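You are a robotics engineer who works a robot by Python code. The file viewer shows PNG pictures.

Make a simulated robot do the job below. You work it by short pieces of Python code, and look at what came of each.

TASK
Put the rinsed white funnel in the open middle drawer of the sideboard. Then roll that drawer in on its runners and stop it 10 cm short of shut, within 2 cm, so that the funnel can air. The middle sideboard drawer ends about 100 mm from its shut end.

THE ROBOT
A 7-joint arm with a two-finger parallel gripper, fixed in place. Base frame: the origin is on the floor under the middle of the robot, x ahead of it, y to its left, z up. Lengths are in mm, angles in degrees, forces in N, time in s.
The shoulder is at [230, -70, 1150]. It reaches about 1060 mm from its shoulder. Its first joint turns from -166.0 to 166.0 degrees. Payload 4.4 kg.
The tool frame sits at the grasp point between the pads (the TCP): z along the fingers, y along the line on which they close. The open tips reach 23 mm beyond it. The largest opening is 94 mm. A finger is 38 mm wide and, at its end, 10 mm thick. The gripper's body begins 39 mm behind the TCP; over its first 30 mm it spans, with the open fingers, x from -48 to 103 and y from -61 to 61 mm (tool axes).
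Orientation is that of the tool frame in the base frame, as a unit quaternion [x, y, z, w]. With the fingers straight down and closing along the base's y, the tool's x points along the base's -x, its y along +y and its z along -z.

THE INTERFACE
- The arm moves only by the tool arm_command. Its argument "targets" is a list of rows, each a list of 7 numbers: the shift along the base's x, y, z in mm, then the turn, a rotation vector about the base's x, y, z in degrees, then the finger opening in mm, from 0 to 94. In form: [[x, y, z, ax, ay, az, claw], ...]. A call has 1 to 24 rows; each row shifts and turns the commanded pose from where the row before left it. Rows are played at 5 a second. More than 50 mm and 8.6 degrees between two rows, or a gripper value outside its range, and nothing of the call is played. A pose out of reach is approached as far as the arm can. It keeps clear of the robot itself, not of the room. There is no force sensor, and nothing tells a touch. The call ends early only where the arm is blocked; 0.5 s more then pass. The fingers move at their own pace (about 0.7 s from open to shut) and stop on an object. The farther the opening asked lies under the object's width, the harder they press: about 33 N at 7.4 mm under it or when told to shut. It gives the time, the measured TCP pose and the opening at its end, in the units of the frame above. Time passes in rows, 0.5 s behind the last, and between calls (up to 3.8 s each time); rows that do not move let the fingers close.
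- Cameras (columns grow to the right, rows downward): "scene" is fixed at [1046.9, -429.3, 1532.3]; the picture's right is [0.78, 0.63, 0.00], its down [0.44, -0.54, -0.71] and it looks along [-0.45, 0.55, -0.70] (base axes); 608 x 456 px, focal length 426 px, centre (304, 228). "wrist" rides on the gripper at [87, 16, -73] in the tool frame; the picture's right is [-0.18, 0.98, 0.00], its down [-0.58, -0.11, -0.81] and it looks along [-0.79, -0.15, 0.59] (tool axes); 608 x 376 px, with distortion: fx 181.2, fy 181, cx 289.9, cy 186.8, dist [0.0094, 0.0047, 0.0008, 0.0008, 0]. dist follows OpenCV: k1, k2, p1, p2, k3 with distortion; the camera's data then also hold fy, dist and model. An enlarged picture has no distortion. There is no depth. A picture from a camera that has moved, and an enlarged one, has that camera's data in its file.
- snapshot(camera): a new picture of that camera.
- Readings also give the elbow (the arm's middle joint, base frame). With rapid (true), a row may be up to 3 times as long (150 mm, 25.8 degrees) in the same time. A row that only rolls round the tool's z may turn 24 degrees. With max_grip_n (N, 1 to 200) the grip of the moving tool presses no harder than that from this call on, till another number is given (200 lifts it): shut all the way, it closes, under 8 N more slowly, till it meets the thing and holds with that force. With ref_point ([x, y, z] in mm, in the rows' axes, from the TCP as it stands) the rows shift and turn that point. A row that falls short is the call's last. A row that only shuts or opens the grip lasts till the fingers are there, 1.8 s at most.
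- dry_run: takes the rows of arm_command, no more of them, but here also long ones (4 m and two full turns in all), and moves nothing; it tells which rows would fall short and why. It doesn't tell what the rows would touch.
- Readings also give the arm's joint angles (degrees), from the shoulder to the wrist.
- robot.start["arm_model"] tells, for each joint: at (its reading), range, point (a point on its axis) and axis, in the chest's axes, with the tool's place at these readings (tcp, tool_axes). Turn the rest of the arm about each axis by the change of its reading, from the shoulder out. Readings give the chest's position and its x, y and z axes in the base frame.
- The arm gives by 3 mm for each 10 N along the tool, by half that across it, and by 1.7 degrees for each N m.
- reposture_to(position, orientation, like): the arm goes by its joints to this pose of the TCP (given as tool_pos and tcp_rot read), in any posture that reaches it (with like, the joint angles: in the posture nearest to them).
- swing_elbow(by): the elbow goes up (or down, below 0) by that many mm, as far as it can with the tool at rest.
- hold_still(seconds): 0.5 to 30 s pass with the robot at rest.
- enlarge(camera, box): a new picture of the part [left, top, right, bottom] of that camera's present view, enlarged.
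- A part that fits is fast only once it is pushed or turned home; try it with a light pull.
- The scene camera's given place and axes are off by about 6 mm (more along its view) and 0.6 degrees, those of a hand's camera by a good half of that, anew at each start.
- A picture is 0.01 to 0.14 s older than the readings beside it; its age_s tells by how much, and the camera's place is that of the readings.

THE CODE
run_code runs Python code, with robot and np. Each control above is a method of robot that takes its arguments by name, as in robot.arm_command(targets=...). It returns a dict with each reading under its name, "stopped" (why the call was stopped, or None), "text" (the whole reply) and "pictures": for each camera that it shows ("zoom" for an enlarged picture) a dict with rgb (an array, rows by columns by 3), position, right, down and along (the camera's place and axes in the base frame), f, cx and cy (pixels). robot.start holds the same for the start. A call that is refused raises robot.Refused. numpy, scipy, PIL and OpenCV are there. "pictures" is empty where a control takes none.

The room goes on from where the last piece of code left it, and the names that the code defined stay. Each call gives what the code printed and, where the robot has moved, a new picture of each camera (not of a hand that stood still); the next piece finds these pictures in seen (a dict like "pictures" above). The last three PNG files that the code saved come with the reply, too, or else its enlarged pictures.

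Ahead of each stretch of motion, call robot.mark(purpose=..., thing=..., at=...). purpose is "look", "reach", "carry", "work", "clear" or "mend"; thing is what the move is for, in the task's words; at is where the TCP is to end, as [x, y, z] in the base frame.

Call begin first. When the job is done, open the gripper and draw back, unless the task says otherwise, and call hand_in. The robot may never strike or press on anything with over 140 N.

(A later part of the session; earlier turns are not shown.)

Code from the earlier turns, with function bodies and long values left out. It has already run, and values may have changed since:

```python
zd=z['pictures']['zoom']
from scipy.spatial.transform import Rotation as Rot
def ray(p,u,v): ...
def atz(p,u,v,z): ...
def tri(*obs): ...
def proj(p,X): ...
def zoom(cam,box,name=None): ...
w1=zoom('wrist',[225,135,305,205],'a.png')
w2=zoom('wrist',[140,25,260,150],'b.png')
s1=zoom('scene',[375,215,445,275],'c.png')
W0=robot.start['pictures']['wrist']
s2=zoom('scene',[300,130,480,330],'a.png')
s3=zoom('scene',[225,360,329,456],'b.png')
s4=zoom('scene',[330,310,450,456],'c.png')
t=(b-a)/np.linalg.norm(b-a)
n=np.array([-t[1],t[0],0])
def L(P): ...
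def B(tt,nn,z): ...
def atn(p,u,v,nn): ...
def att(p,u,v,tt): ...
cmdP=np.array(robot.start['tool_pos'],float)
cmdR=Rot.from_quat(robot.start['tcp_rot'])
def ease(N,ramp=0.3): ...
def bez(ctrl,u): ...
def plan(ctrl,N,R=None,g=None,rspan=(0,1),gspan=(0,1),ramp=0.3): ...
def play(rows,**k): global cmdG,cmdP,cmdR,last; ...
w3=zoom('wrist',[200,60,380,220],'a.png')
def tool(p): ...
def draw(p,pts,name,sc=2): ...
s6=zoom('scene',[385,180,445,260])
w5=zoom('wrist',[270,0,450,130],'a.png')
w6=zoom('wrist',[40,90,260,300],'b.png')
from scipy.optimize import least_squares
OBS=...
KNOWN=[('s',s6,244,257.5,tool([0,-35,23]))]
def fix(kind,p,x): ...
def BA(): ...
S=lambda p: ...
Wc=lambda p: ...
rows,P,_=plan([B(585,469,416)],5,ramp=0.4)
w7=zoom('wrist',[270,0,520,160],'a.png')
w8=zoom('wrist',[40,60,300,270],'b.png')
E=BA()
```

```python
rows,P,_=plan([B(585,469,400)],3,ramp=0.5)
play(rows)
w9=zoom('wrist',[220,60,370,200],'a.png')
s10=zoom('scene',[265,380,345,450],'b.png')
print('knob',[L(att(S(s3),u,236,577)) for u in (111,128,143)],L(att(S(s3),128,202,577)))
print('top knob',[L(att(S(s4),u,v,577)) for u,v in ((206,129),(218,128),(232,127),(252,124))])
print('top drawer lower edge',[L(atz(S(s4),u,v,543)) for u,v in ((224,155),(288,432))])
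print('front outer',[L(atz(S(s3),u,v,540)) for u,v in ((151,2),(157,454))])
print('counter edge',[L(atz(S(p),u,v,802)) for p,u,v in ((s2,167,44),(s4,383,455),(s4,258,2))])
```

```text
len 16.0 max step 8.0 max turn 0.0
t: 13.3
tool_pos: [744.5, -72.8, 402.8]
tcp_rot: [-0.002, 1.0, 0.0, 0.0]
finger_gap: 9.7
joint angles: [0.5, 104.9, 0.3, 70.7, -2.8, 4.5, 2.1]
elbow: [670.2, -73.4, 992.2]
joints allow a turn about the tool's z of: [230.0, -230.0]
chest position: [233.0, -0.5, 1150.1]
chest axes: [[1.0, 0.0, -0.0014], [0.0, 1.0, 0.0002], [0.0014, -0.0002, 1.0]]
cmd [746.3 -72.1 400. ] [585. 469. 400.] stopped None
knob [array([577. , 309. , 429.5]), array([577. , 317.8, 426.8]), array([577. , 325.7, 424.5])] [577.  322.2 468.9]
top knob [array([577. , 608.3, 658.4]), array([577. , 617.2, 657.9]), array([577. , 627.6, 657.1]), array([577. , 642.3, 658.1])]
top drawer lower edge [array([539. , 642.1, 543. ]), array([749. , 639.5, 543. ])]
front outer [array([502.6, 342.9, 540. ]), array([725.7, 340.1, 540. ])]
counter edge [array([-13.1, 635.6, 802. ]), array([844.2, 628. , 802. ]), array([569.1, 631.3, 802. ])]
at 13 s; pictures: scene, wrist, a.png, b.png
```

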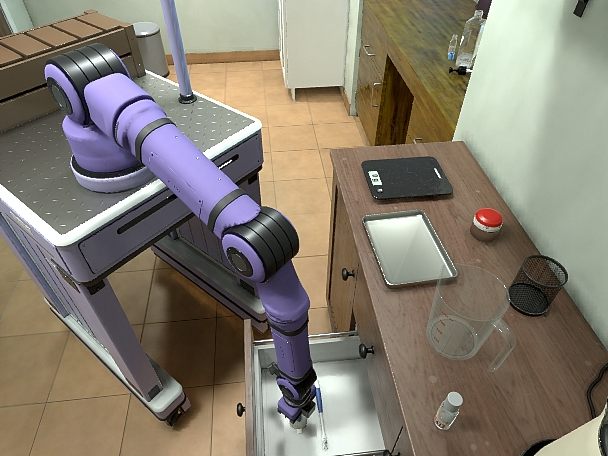

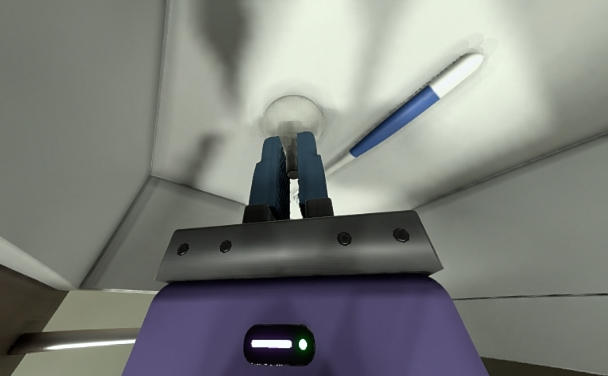

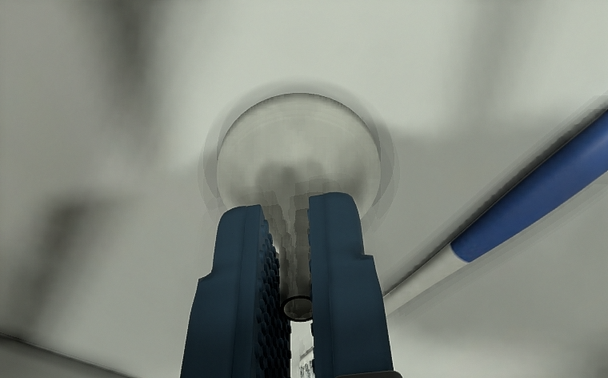

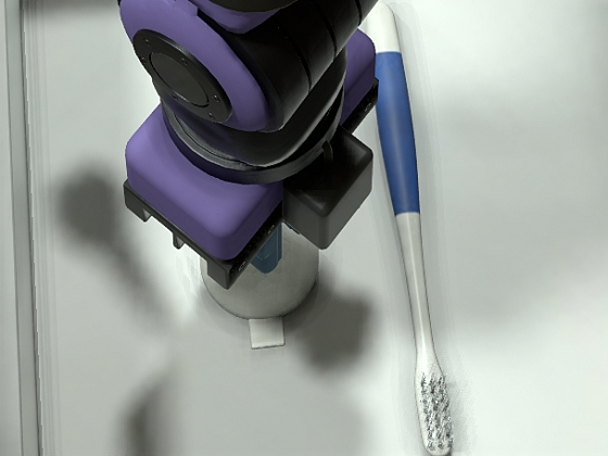

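```python
th=np.radians(45);Z=np.array([0,0,1.])
zt=n*np.sin(th)-Z*np.cos(th);yt=-t;xt=np.cross(yt,zt)
RK=Rot.from_matrix(np.c_[xt,yt,zt])
grip=B(577,306,427);pre=grip-55*zt
def box(x,y,z): return np.array([[a,b,c] for a in np.linspace(*x,5) for b in np.linspace(*y,5) for c in np.linspace(*z,5)])
HAND=np.r_[box((-19,19),(-45,45),(-39,23)),box((-48,48),(-61,61),(-110,-39)),box((48,108),(-8,40),(-100,-50)),box((-45,45),(-50,50),(-230,-110))]
OBST={'panel':((380,772),(341,361),(305,541)),'boxfront':((408,746),(360,375),(330,450)),'knob':((560,594),(308,343),(408,442)),'cab':((-20,1200),(628,1000),(0,803)),'topknob':((560,594),(606,642),(640,676))}
def clear(P,Rs):
    for p,R in zip(P,Rs):
        Q=p+R.apply(HAND);Q=np.c_[Q@t,Q@n,Q[:,2]];o={}
        for k,b in OBST.items():
            b=np.array(b);d=np.maximum(np.maximum(b[:,0]-Q,Q-b[:,1]),0);o[k]=int(np.linalg.norm(d,axis=1).min())
        print(L(p),o)
cmdG=42
rows,P,fr=plan([B(585,469,560),B(585,480,720),B(580,330,700),B(577,205,640),pre-60*zt,pre],19,R=RK,g=62,rspan=(0.27,0.9),gspan=(0.3,0.8),ramp=0.22)
rv=(RK*cmdR.inv()).as_rotvec()
clear(P,[Rot.from_rotvec(rv*f)*cmdR for f in fr])
print(robot.dry_run(targets=rows)['text'])
cmdG=0
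```

```text
len 567.0 max step 35.5 max turn 6.3
[585. 469. 400.] {'panel': 26, 'boxfront': 12, 'knob': 48, 'cab': 81, 'topknob': 70}
[585.  469.  406.6] {'panel': 26, 'boxfront': 14, 'knob': 48, 'cab': 81, 'topknob': 69}
[585.  469.1 425.5] {'panel': 26, 'boxfront': 22, 'knob': 53, 'cab': 81, 'topknob': 69}
[585. 469. 454.] {'panel': 26, 'boxfront': 46, 'knob': 70, 'cab': 81, 'topknob': 69}
[584.9 468.  488.1] {'panel': 25, 'boxfront': 49, 'knob': 83, 'cab': 82, 'topknob': 70}
[584.8 465.1 523.5] {'panel': 34, 'boxfront': 67, 'knob': 96, 'cab': 85, 'topknob': 64}
[584.6 458.9 558.5] {'panel': 52, 'boxfront': 93, 'knob': 117, 'cab': 92, 'topknob': 71}
[584.2 447.8 592.2] {'panel': 51, 'boxfront': 120, 'knob': 139, 'cab': 107, 'topknob': 85}
[583.5 429.2 622.3] {'panel': 61, 'boxfront': 145, 'knob': 160, 'cab': 131, 'topknob': 109}
[582.6 401.6 644.3] {'panel': 73, 'boxfront': 164, 'knob': 175, 'cab': 164, 'topknob': 144}
[581.5 367.5 653.3] {'panel': 81, 'boxfront': 173, 'knob': 181, 'cab': 205, 'topknob': 187}
[580.4 332.4 649.2] {'panel': 81, 'boxfront': 174, 'knob': 176, 'cab': 247, 'topknob': 228}
[579.4 300.2 634.5] {'panel': 75, 'boxfront': 166, 'knob': 162, 'cab': 287, 'topknob': 266}
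[578.6 273.3 611.5] {'panel': 70, 'boxfront': 156, 'knob': 145, 'cab': 316, 'topknob': 297}
[577.9 253.8 581.9] {'panel': 63, 'boxfront': 144, 'knob': 123, 'cab': 338, 'topknob': 323}
[577.4 243.8 548. ] {'panel': 64, 'boxfront': 126, 'knob': 98, 'cab': 351, 'topknob': 344}
[577.1 244.4 514. ] {'panel': 66, 'boxfront': 105, 'knob': 72, 'cab': 353, 'topknob': 356}
[577.  252.8 486.8] {'panel': 58, 'boxfront': 84, 'knob': 47, 'cab': 345, 'topknob': 358}
[577.  262.7 470.8] {'panel': 48, 'boxfront': 69, 'knob': 29, 'cab': 335, 'topknob': 353}
[577.  267.1 465.9] {'panel': 44, 'boxfront': 64, 'knob': 22, 'cab': 331, 'topknob': 351}
every row is in reach
at 13 s; pictures: scene, wrist
```

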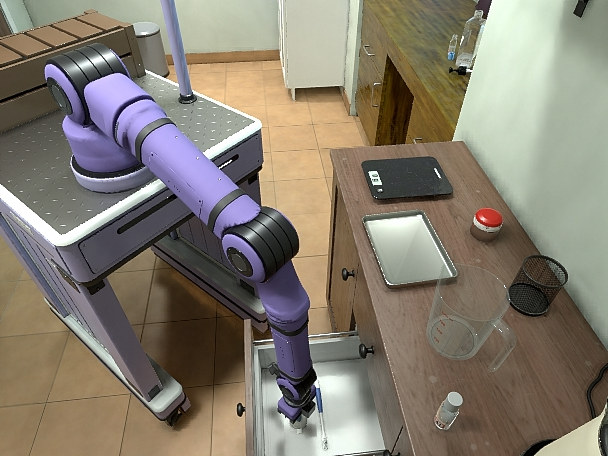

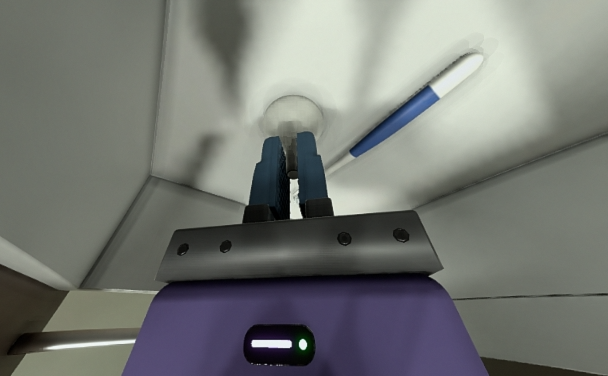

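```python
robot.mark(purpose='clear',thing='white funnel',at=[float(x) for x in B(585,469,490).round()])
play([[0,0,0,0,0,0,42]])
if last['finger_gap']>35:
    robot.mark(purpose='reach',thing='knob of the middle drawer',at=[float(x) for x in grip.round()])
    play(rows)
    w10=zoom('wrist',[200,50,400,220],'a.png')
    s11=zoom('scene',[180,340,340,456],'b.png')
```

```text
t: 14.0
tool_pos: [743.5, -73.5, 400.5]
tcp_rot: [-0.001, 1.0, 0.001, -0.003]
finger_gap: 41.8
joint angles: [0.6, 105.2, 0.3, 70.3, -2.8, 4.6, 2.1]
elbow: [668.5, -73.8, 985.2]
joints allow a turn about the tool's z of: [230.0, -230.0]
chest position: [233.2, -0.5, 1150.0]
chest axes: [[1.0, 0.0, -0.0016], [0.0, 1.0, 0.0002], [0.0016, -0.0002, 1.0]]
cmd [746.3 -72.1 400. ] [585. 469. 400.] stopped None
t: 18.1
tool_pos: [599.1, -214.8, 467.3]
tcp_rot: [-0.359, 0.851, 0.149, 0.354]
finger_gap: 61.6
joint angles: [37.9, 103.3, -1.6, 93.5, -68.9, -50.7, -21.6]
elbow: [578.2, -344.6, 999.4]
joints allow a turn about the tool's z of: [200.0, -180.0]
chest position: [231.7, -1.4, 1149.8]
chest axes: [[1.0, -0.0002, -0.0013], [0.0002, 1.0, 0.0008], [0.0013, -0.0008, 1.0]]
cmd [ 599.7 -211.2  465.9] [577.  267.1 465.9] stopped None
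at 18 s; pictures: scene, wrist, a.png, b.png
```

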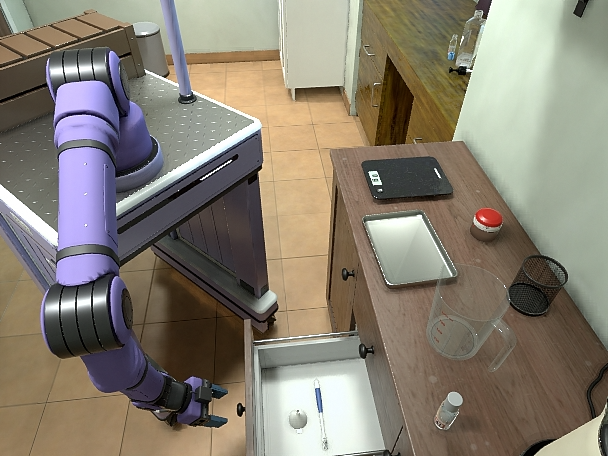

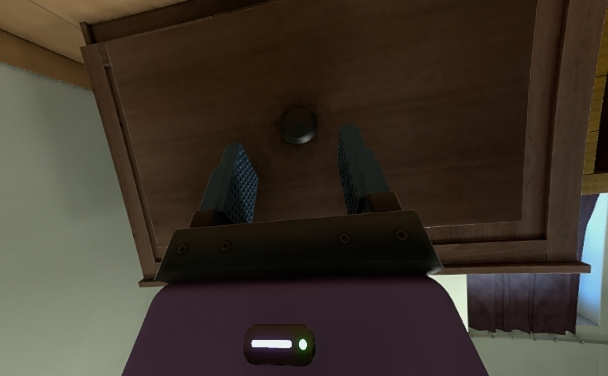

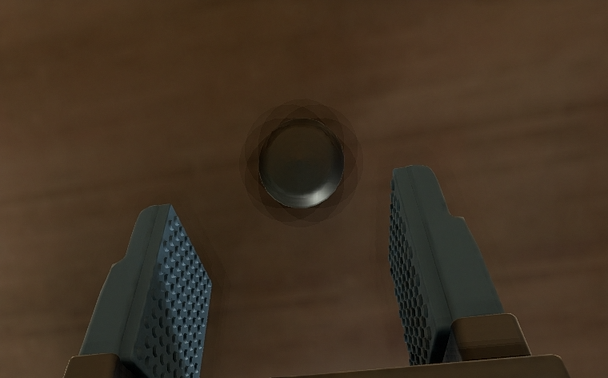

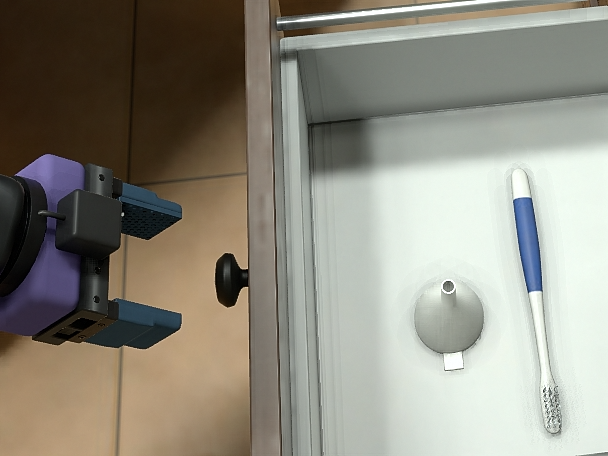

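```python
TP=np.array(last['tool_pos']);TR=Rot.from_quat(last['tcp_rot'])
OBS['knob']=[('w',w10,302,163),('s',s11,229,279.5)]
OBS['funneltip']=[('s',s11,448,287),('w',w9,297,308)]
OBS['panel_out'].append(('w',seen['wrist'],521,220))
E=BA()
draw(S(s11),[tool([x,y,23]) for x in (-19,19) for y in (-41,-31,31,41)],'a.png')
print('TCP',L(TP),'knob dia',85/w10['f']*((B(577,318,427)-w10['position'])@w10['along']))
s12=zoom('scene',[235,305,395,425],'b.png')
```

```text
err [ 1.15  0.6   2.73  0.16  0.43  0.38 -1.42 -0.66 -0.26  0.32 -0.24  0.06] cost 4.9006141641204 max res 1.2951443668191363
tip [410.4 742.9 860.8] [1.4 2.1 2.1]
neck [577.6 530.7 347.4] [1.6 2.  2.8]
blue2 [507.4 531.2 348. ] [1.6 2.1 3.1]
tail [482.8 532.2 345.6] [1.6 2.3 3.4]
floorfar [730.9 370.1 338.7] [4.3 6.4 6.2]
panelfar_in [768.2 356.  541. ] [3.9 6.1 2.3]
railfar [734.4 357.2 482.7] [2.4 3.7 2.1]
panel_out [380.7 344.6 540.7] [1.6 2.5 2.2]
panel_in [381.9 360.4 540.1] [2.  2.5 3.2]
rail [417.9 363.5 481.3] [2.  2.5 3.5]
doorknob [353.8 620.1 659.7] [2.  2.7 3.1]
knob [574.3 318.3 424.6] [1.8 2.2 2.1]
funneltip [586.  466.3 394.7] [1.6 2.  2.5]
TCP [579.1 264.1 467.3] knob dia 34.32035937694416
at 18 s; pictures: a.png, b.png
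```

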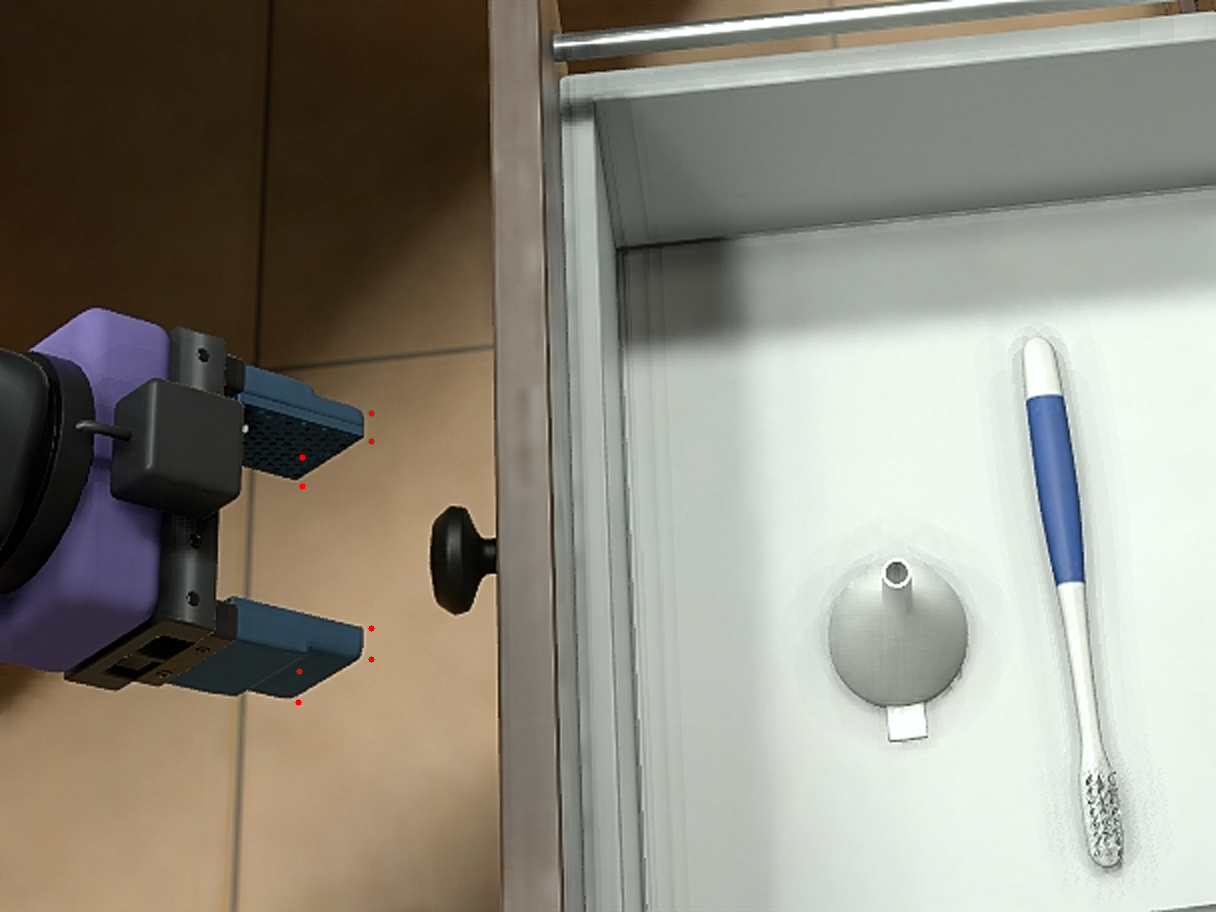

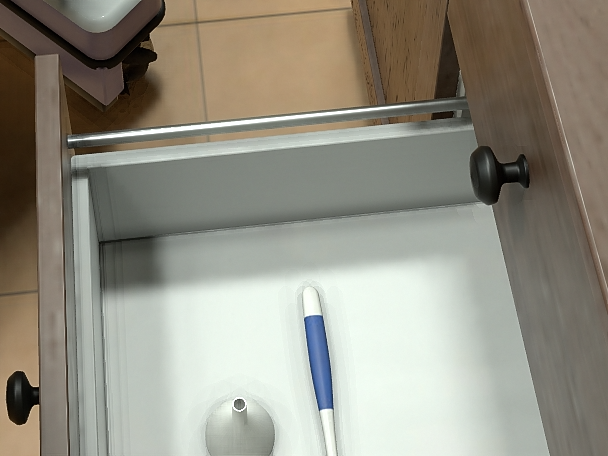

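```python
grip=B(574,307.5,426.5)
rows,P,_=plan([grip-25*zt,grip],5,g=50,ramp=0.4)
play(rows)
e=L(last['tool_pos'])-np.array([574.3,306,427]);print(e)
if np.abs(e).max()<4.5:
    play([[0,0,0,0,0,0,0]],max_grip_n=25)
print(L(last['tool_pos']))
w11=zoom('wrist',[200,90,400,260],'a.png')
s13=zoom('scene',[190,370,300,452],'b.png')
rows,P,_=plan([cmdP+200*(n+0.008*t)],13,ramp=0.35)
print(robot.dry_run(targets=rows)['text'])
```

```text
len 57.0 max step 15.9 max turn 0.0
t: 19.6
tool_pos: [624.1, -182.3, 426.5]
tcp_rot: [-0.359, 0.851, 0.15, 0.353]
finger_gap: 49.7
joint angles: [34.9, 108.3, 1.2, 86.3, -67.4, -48.0, -19.7]
elbow: [582.5, -317.0, 964.4]
joints allow a turn about the tool's z of: [200.0, -180.0]
chest position: [231.8, -1.3, 1149.8]
chest axes: [[1.0, 0.0, -0.0014], [0.0, 1.0, 0.0008], [0.0014, -0.0008, 1.0]]
cmd [ 625.8 -180.1  426.5] [574.  307.5 426.5] stopped None
[ 0.  -1.2 -0.5]
t: 20.3
tool_pos: [623.9, -182.5, 426.4]
tcp_rot: [-0.358, 0.851, 0.151, 0.353]
finger_gap: 34.6
joint angles: [35.0, 108.3, 1.2, 86.3, -67.4, -48.0, -19.5]
elbow: [582.5, -317.0, 964.4]
joints allow a turn about the tool's z of: [200.0, -180.0]
chest position: [231.8, -1.3, 1149.8]
chest axes: [[1.0, 0.0, -0.0013], [0.0, 1.0, 0.0008], [0.0013, -0.0008, 1.0]]
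cmd [ 625.8 -180.1  426.5] [574.  307.5 426.5] stopped None
[574.3 304.5 426.4]
len 200.0 max step 20.6 max turn 0.0
every row is in reach
at 20 s; pictures: scene, wrist, a.png, b.png
```

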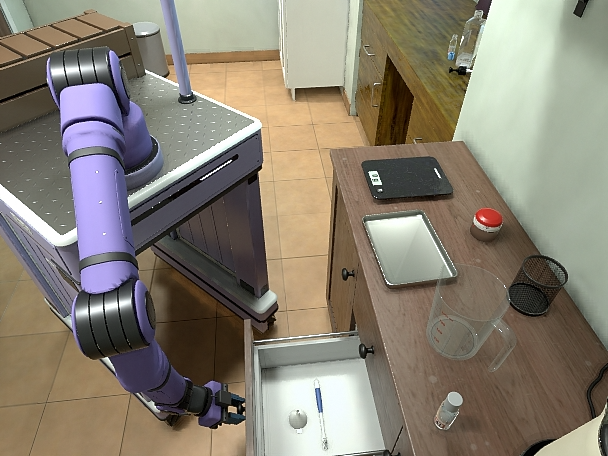

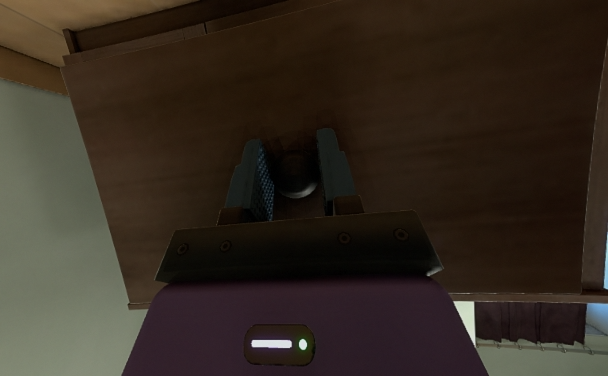

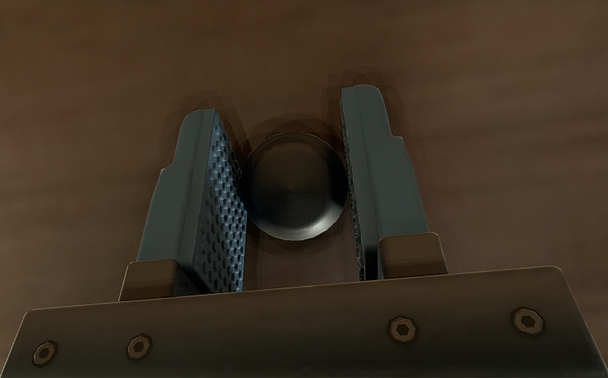

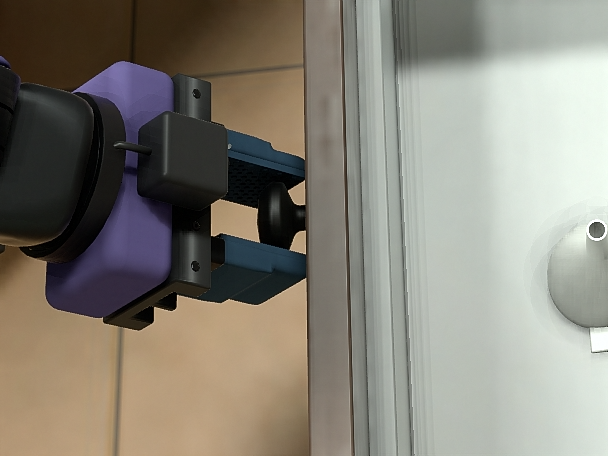

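```python
robot.mark(purpose='work',thing='middle drawer',at=[float(x) for x in P[-1].round()])
play(rows)
print(L(last['tool_pos']))
s14=zoom('scene',[270,310,430,456],'a.png')
```

```text
t: 23.3
tool_pos: [763.6, -41.5, 426.8]
tcp_rot: [-0.355, 0.853, 0.15, 0.351]
finger_gap: 34.6
joint angles: [20.5, 109.0, 13.3, 75.7, -58.1, -35.8, -15.1]
elbow: [632.8, -212.3, 961.7]
joints allow a turn about the tool's z of: [210.0, -200.0]
chest position: [231.8, -1.1, 1149.8]
chest axes: [[1.0, 0.0, -0.0014], [0.0, 1.0, 0.0006], [0.0014, -0.0006, 1.0]]
cmd [766.4 -38.  426.5] [575.6 507.5 426.5] stopped None
[576.  503.  426.8]
at 23 s; pictures: scene, wrist, a.png
```

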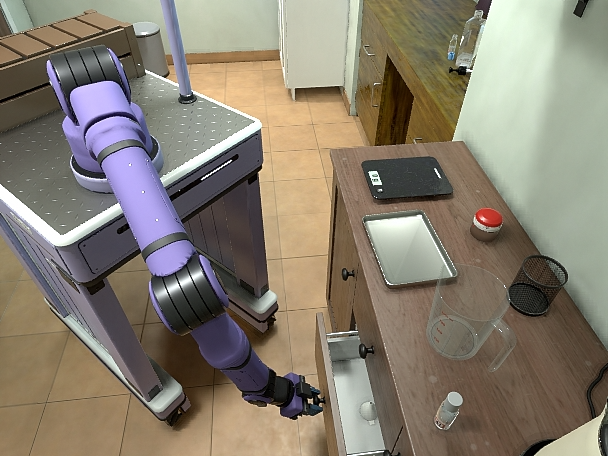

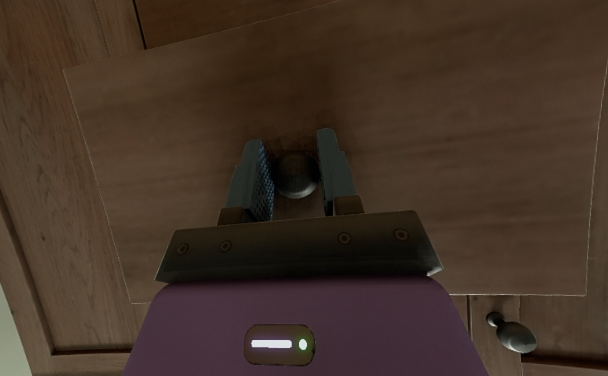

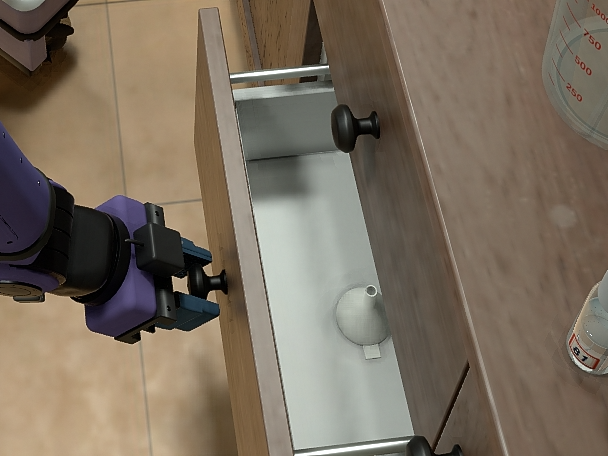

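```python
q=S(s14)
print('front outer',[L(atz(q,u,v,540.5)) for u,v in ((199,10),(268,455))])
print('front inner',[L(atz(q,u,v,540.5)) for u,v in ((217,9),(294,455))])
print('shut front lower edge',[L(atz(q,u,v,543.5)) for u,v in ((350,155),(413,432))])
print('knob bases',L(att(q,225,282,575)),L(att(q,377,124,575)))
print('knob rings',L(att(q,197,282,575)),L(att(q,343,128,575)))
print('funnel tip',L(atz(q,372,291,394.7)))
```

```text
front outer [array([384.5, 542.5, 540.5]), array([749.5, 536.8, 540.5])]
front inner [array([385.5, 558.4, 540.5]), array([751.8, 554.5, 540.5])]
shut front lower edge [array([538.7, 642.6, 543.5]), array([748.5, 638.9, 543.5])]
knob bases [575.  539.3 418.2] [575.  642.9 655.4]
knob rings [575.  515.2 425.1] [575.  617.6 655.3]
funnel tip [588.5 665.7 394.7]
at 23 s; pictures: none, as the robot has not moved
```

```python
end=cmdP-150*zt
robot.mark(purpose='clear',thing='knob of the middle drawer',at=[float(x) for x in end.round()])
play([[0,0,0,0,0,0,62]])
if last['finger_gap']>55:
    rows,P,_=plan([end],7,g=94,ramp=0.4)
    play(rows)
s15=zoom('scene',[270,310,430,456],'a.png')
s16=zoom('scene',[330,130,608,456],'b.png')
```

```text
t: 23.9
tool_pos: [765.8, -40.2, 427.0]
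tcp_rot: [-0.359, 0.852, 0.146, 0.352]
finger_gap: 62.3
joint angles: [20.1, 109.0, 13.3, 75.6, -57.7, -35.8, -15.7]
elbow: [635.3, -205.7, 961.9]
joints allow a turn about the tool's z of: [210.0, -200.0]
chest position: [230.6, -1.1, 1149.4]
chest axes: [[1.0, 0.0002, -0.0015], [-0.0002, 1.0, 0.0005], [0.0015, -0.0005, 1.0]]
cmd [766.4 -38.  426.5] [575.6 507.5 426.5] stopped None
len 150.0 max step 30.2 max turn 0.0
t: 26.0
tool_pos: [692.5, -115.8, 534.3]
tcp_rot: [-0.358, 0.851, 0.148, 0.355]
finger_gap: 92.5
joint angles: [28.4, 95.2, 7.4, 100.1, -56.4, -44.9, -24.3]
elbow: [639.4, -284.6, 1067.6]
joints allow a turn about the tool's z of: [260.0, -200.0]
chest position: [230.5, -1.5, 1149.4]
chest axes: [[1.0, -0.0001, -0.0014], [0.0001, 1.0, 0.0007], [0.0014, -0.0007, 1.0]]
cmd [ 692.4 -113.9  532.6] [575.6 401.4 532.6] stopped None
at 26 s; pictures: scene, wrist, a.png, b.png
```

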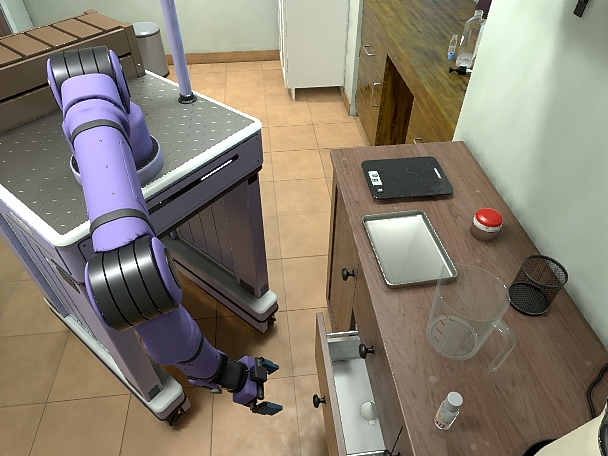

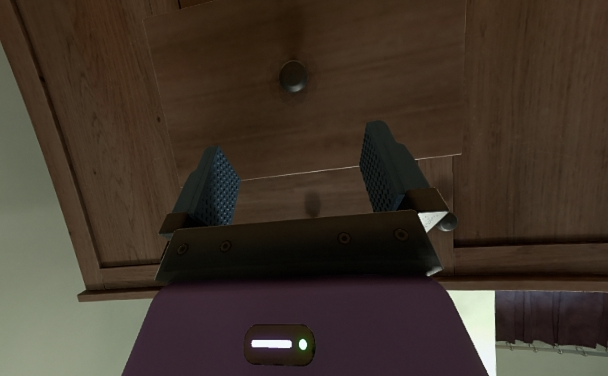

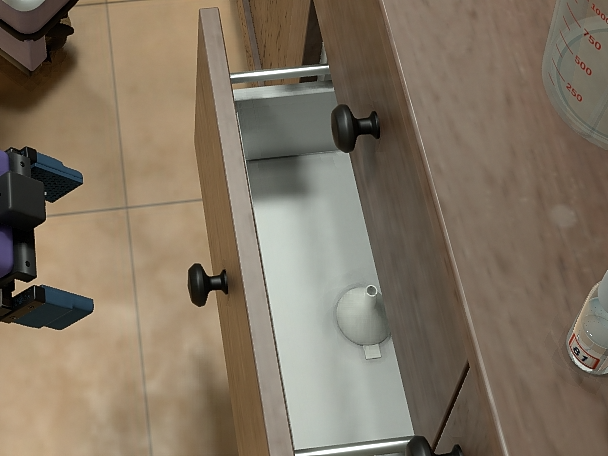

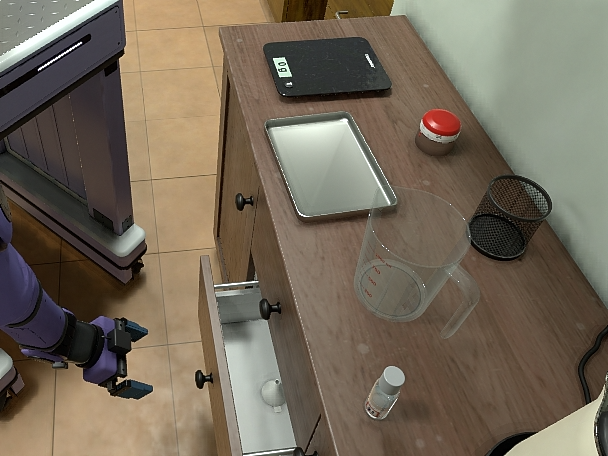

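Request:
hand_in()

```text
Handed in.
```

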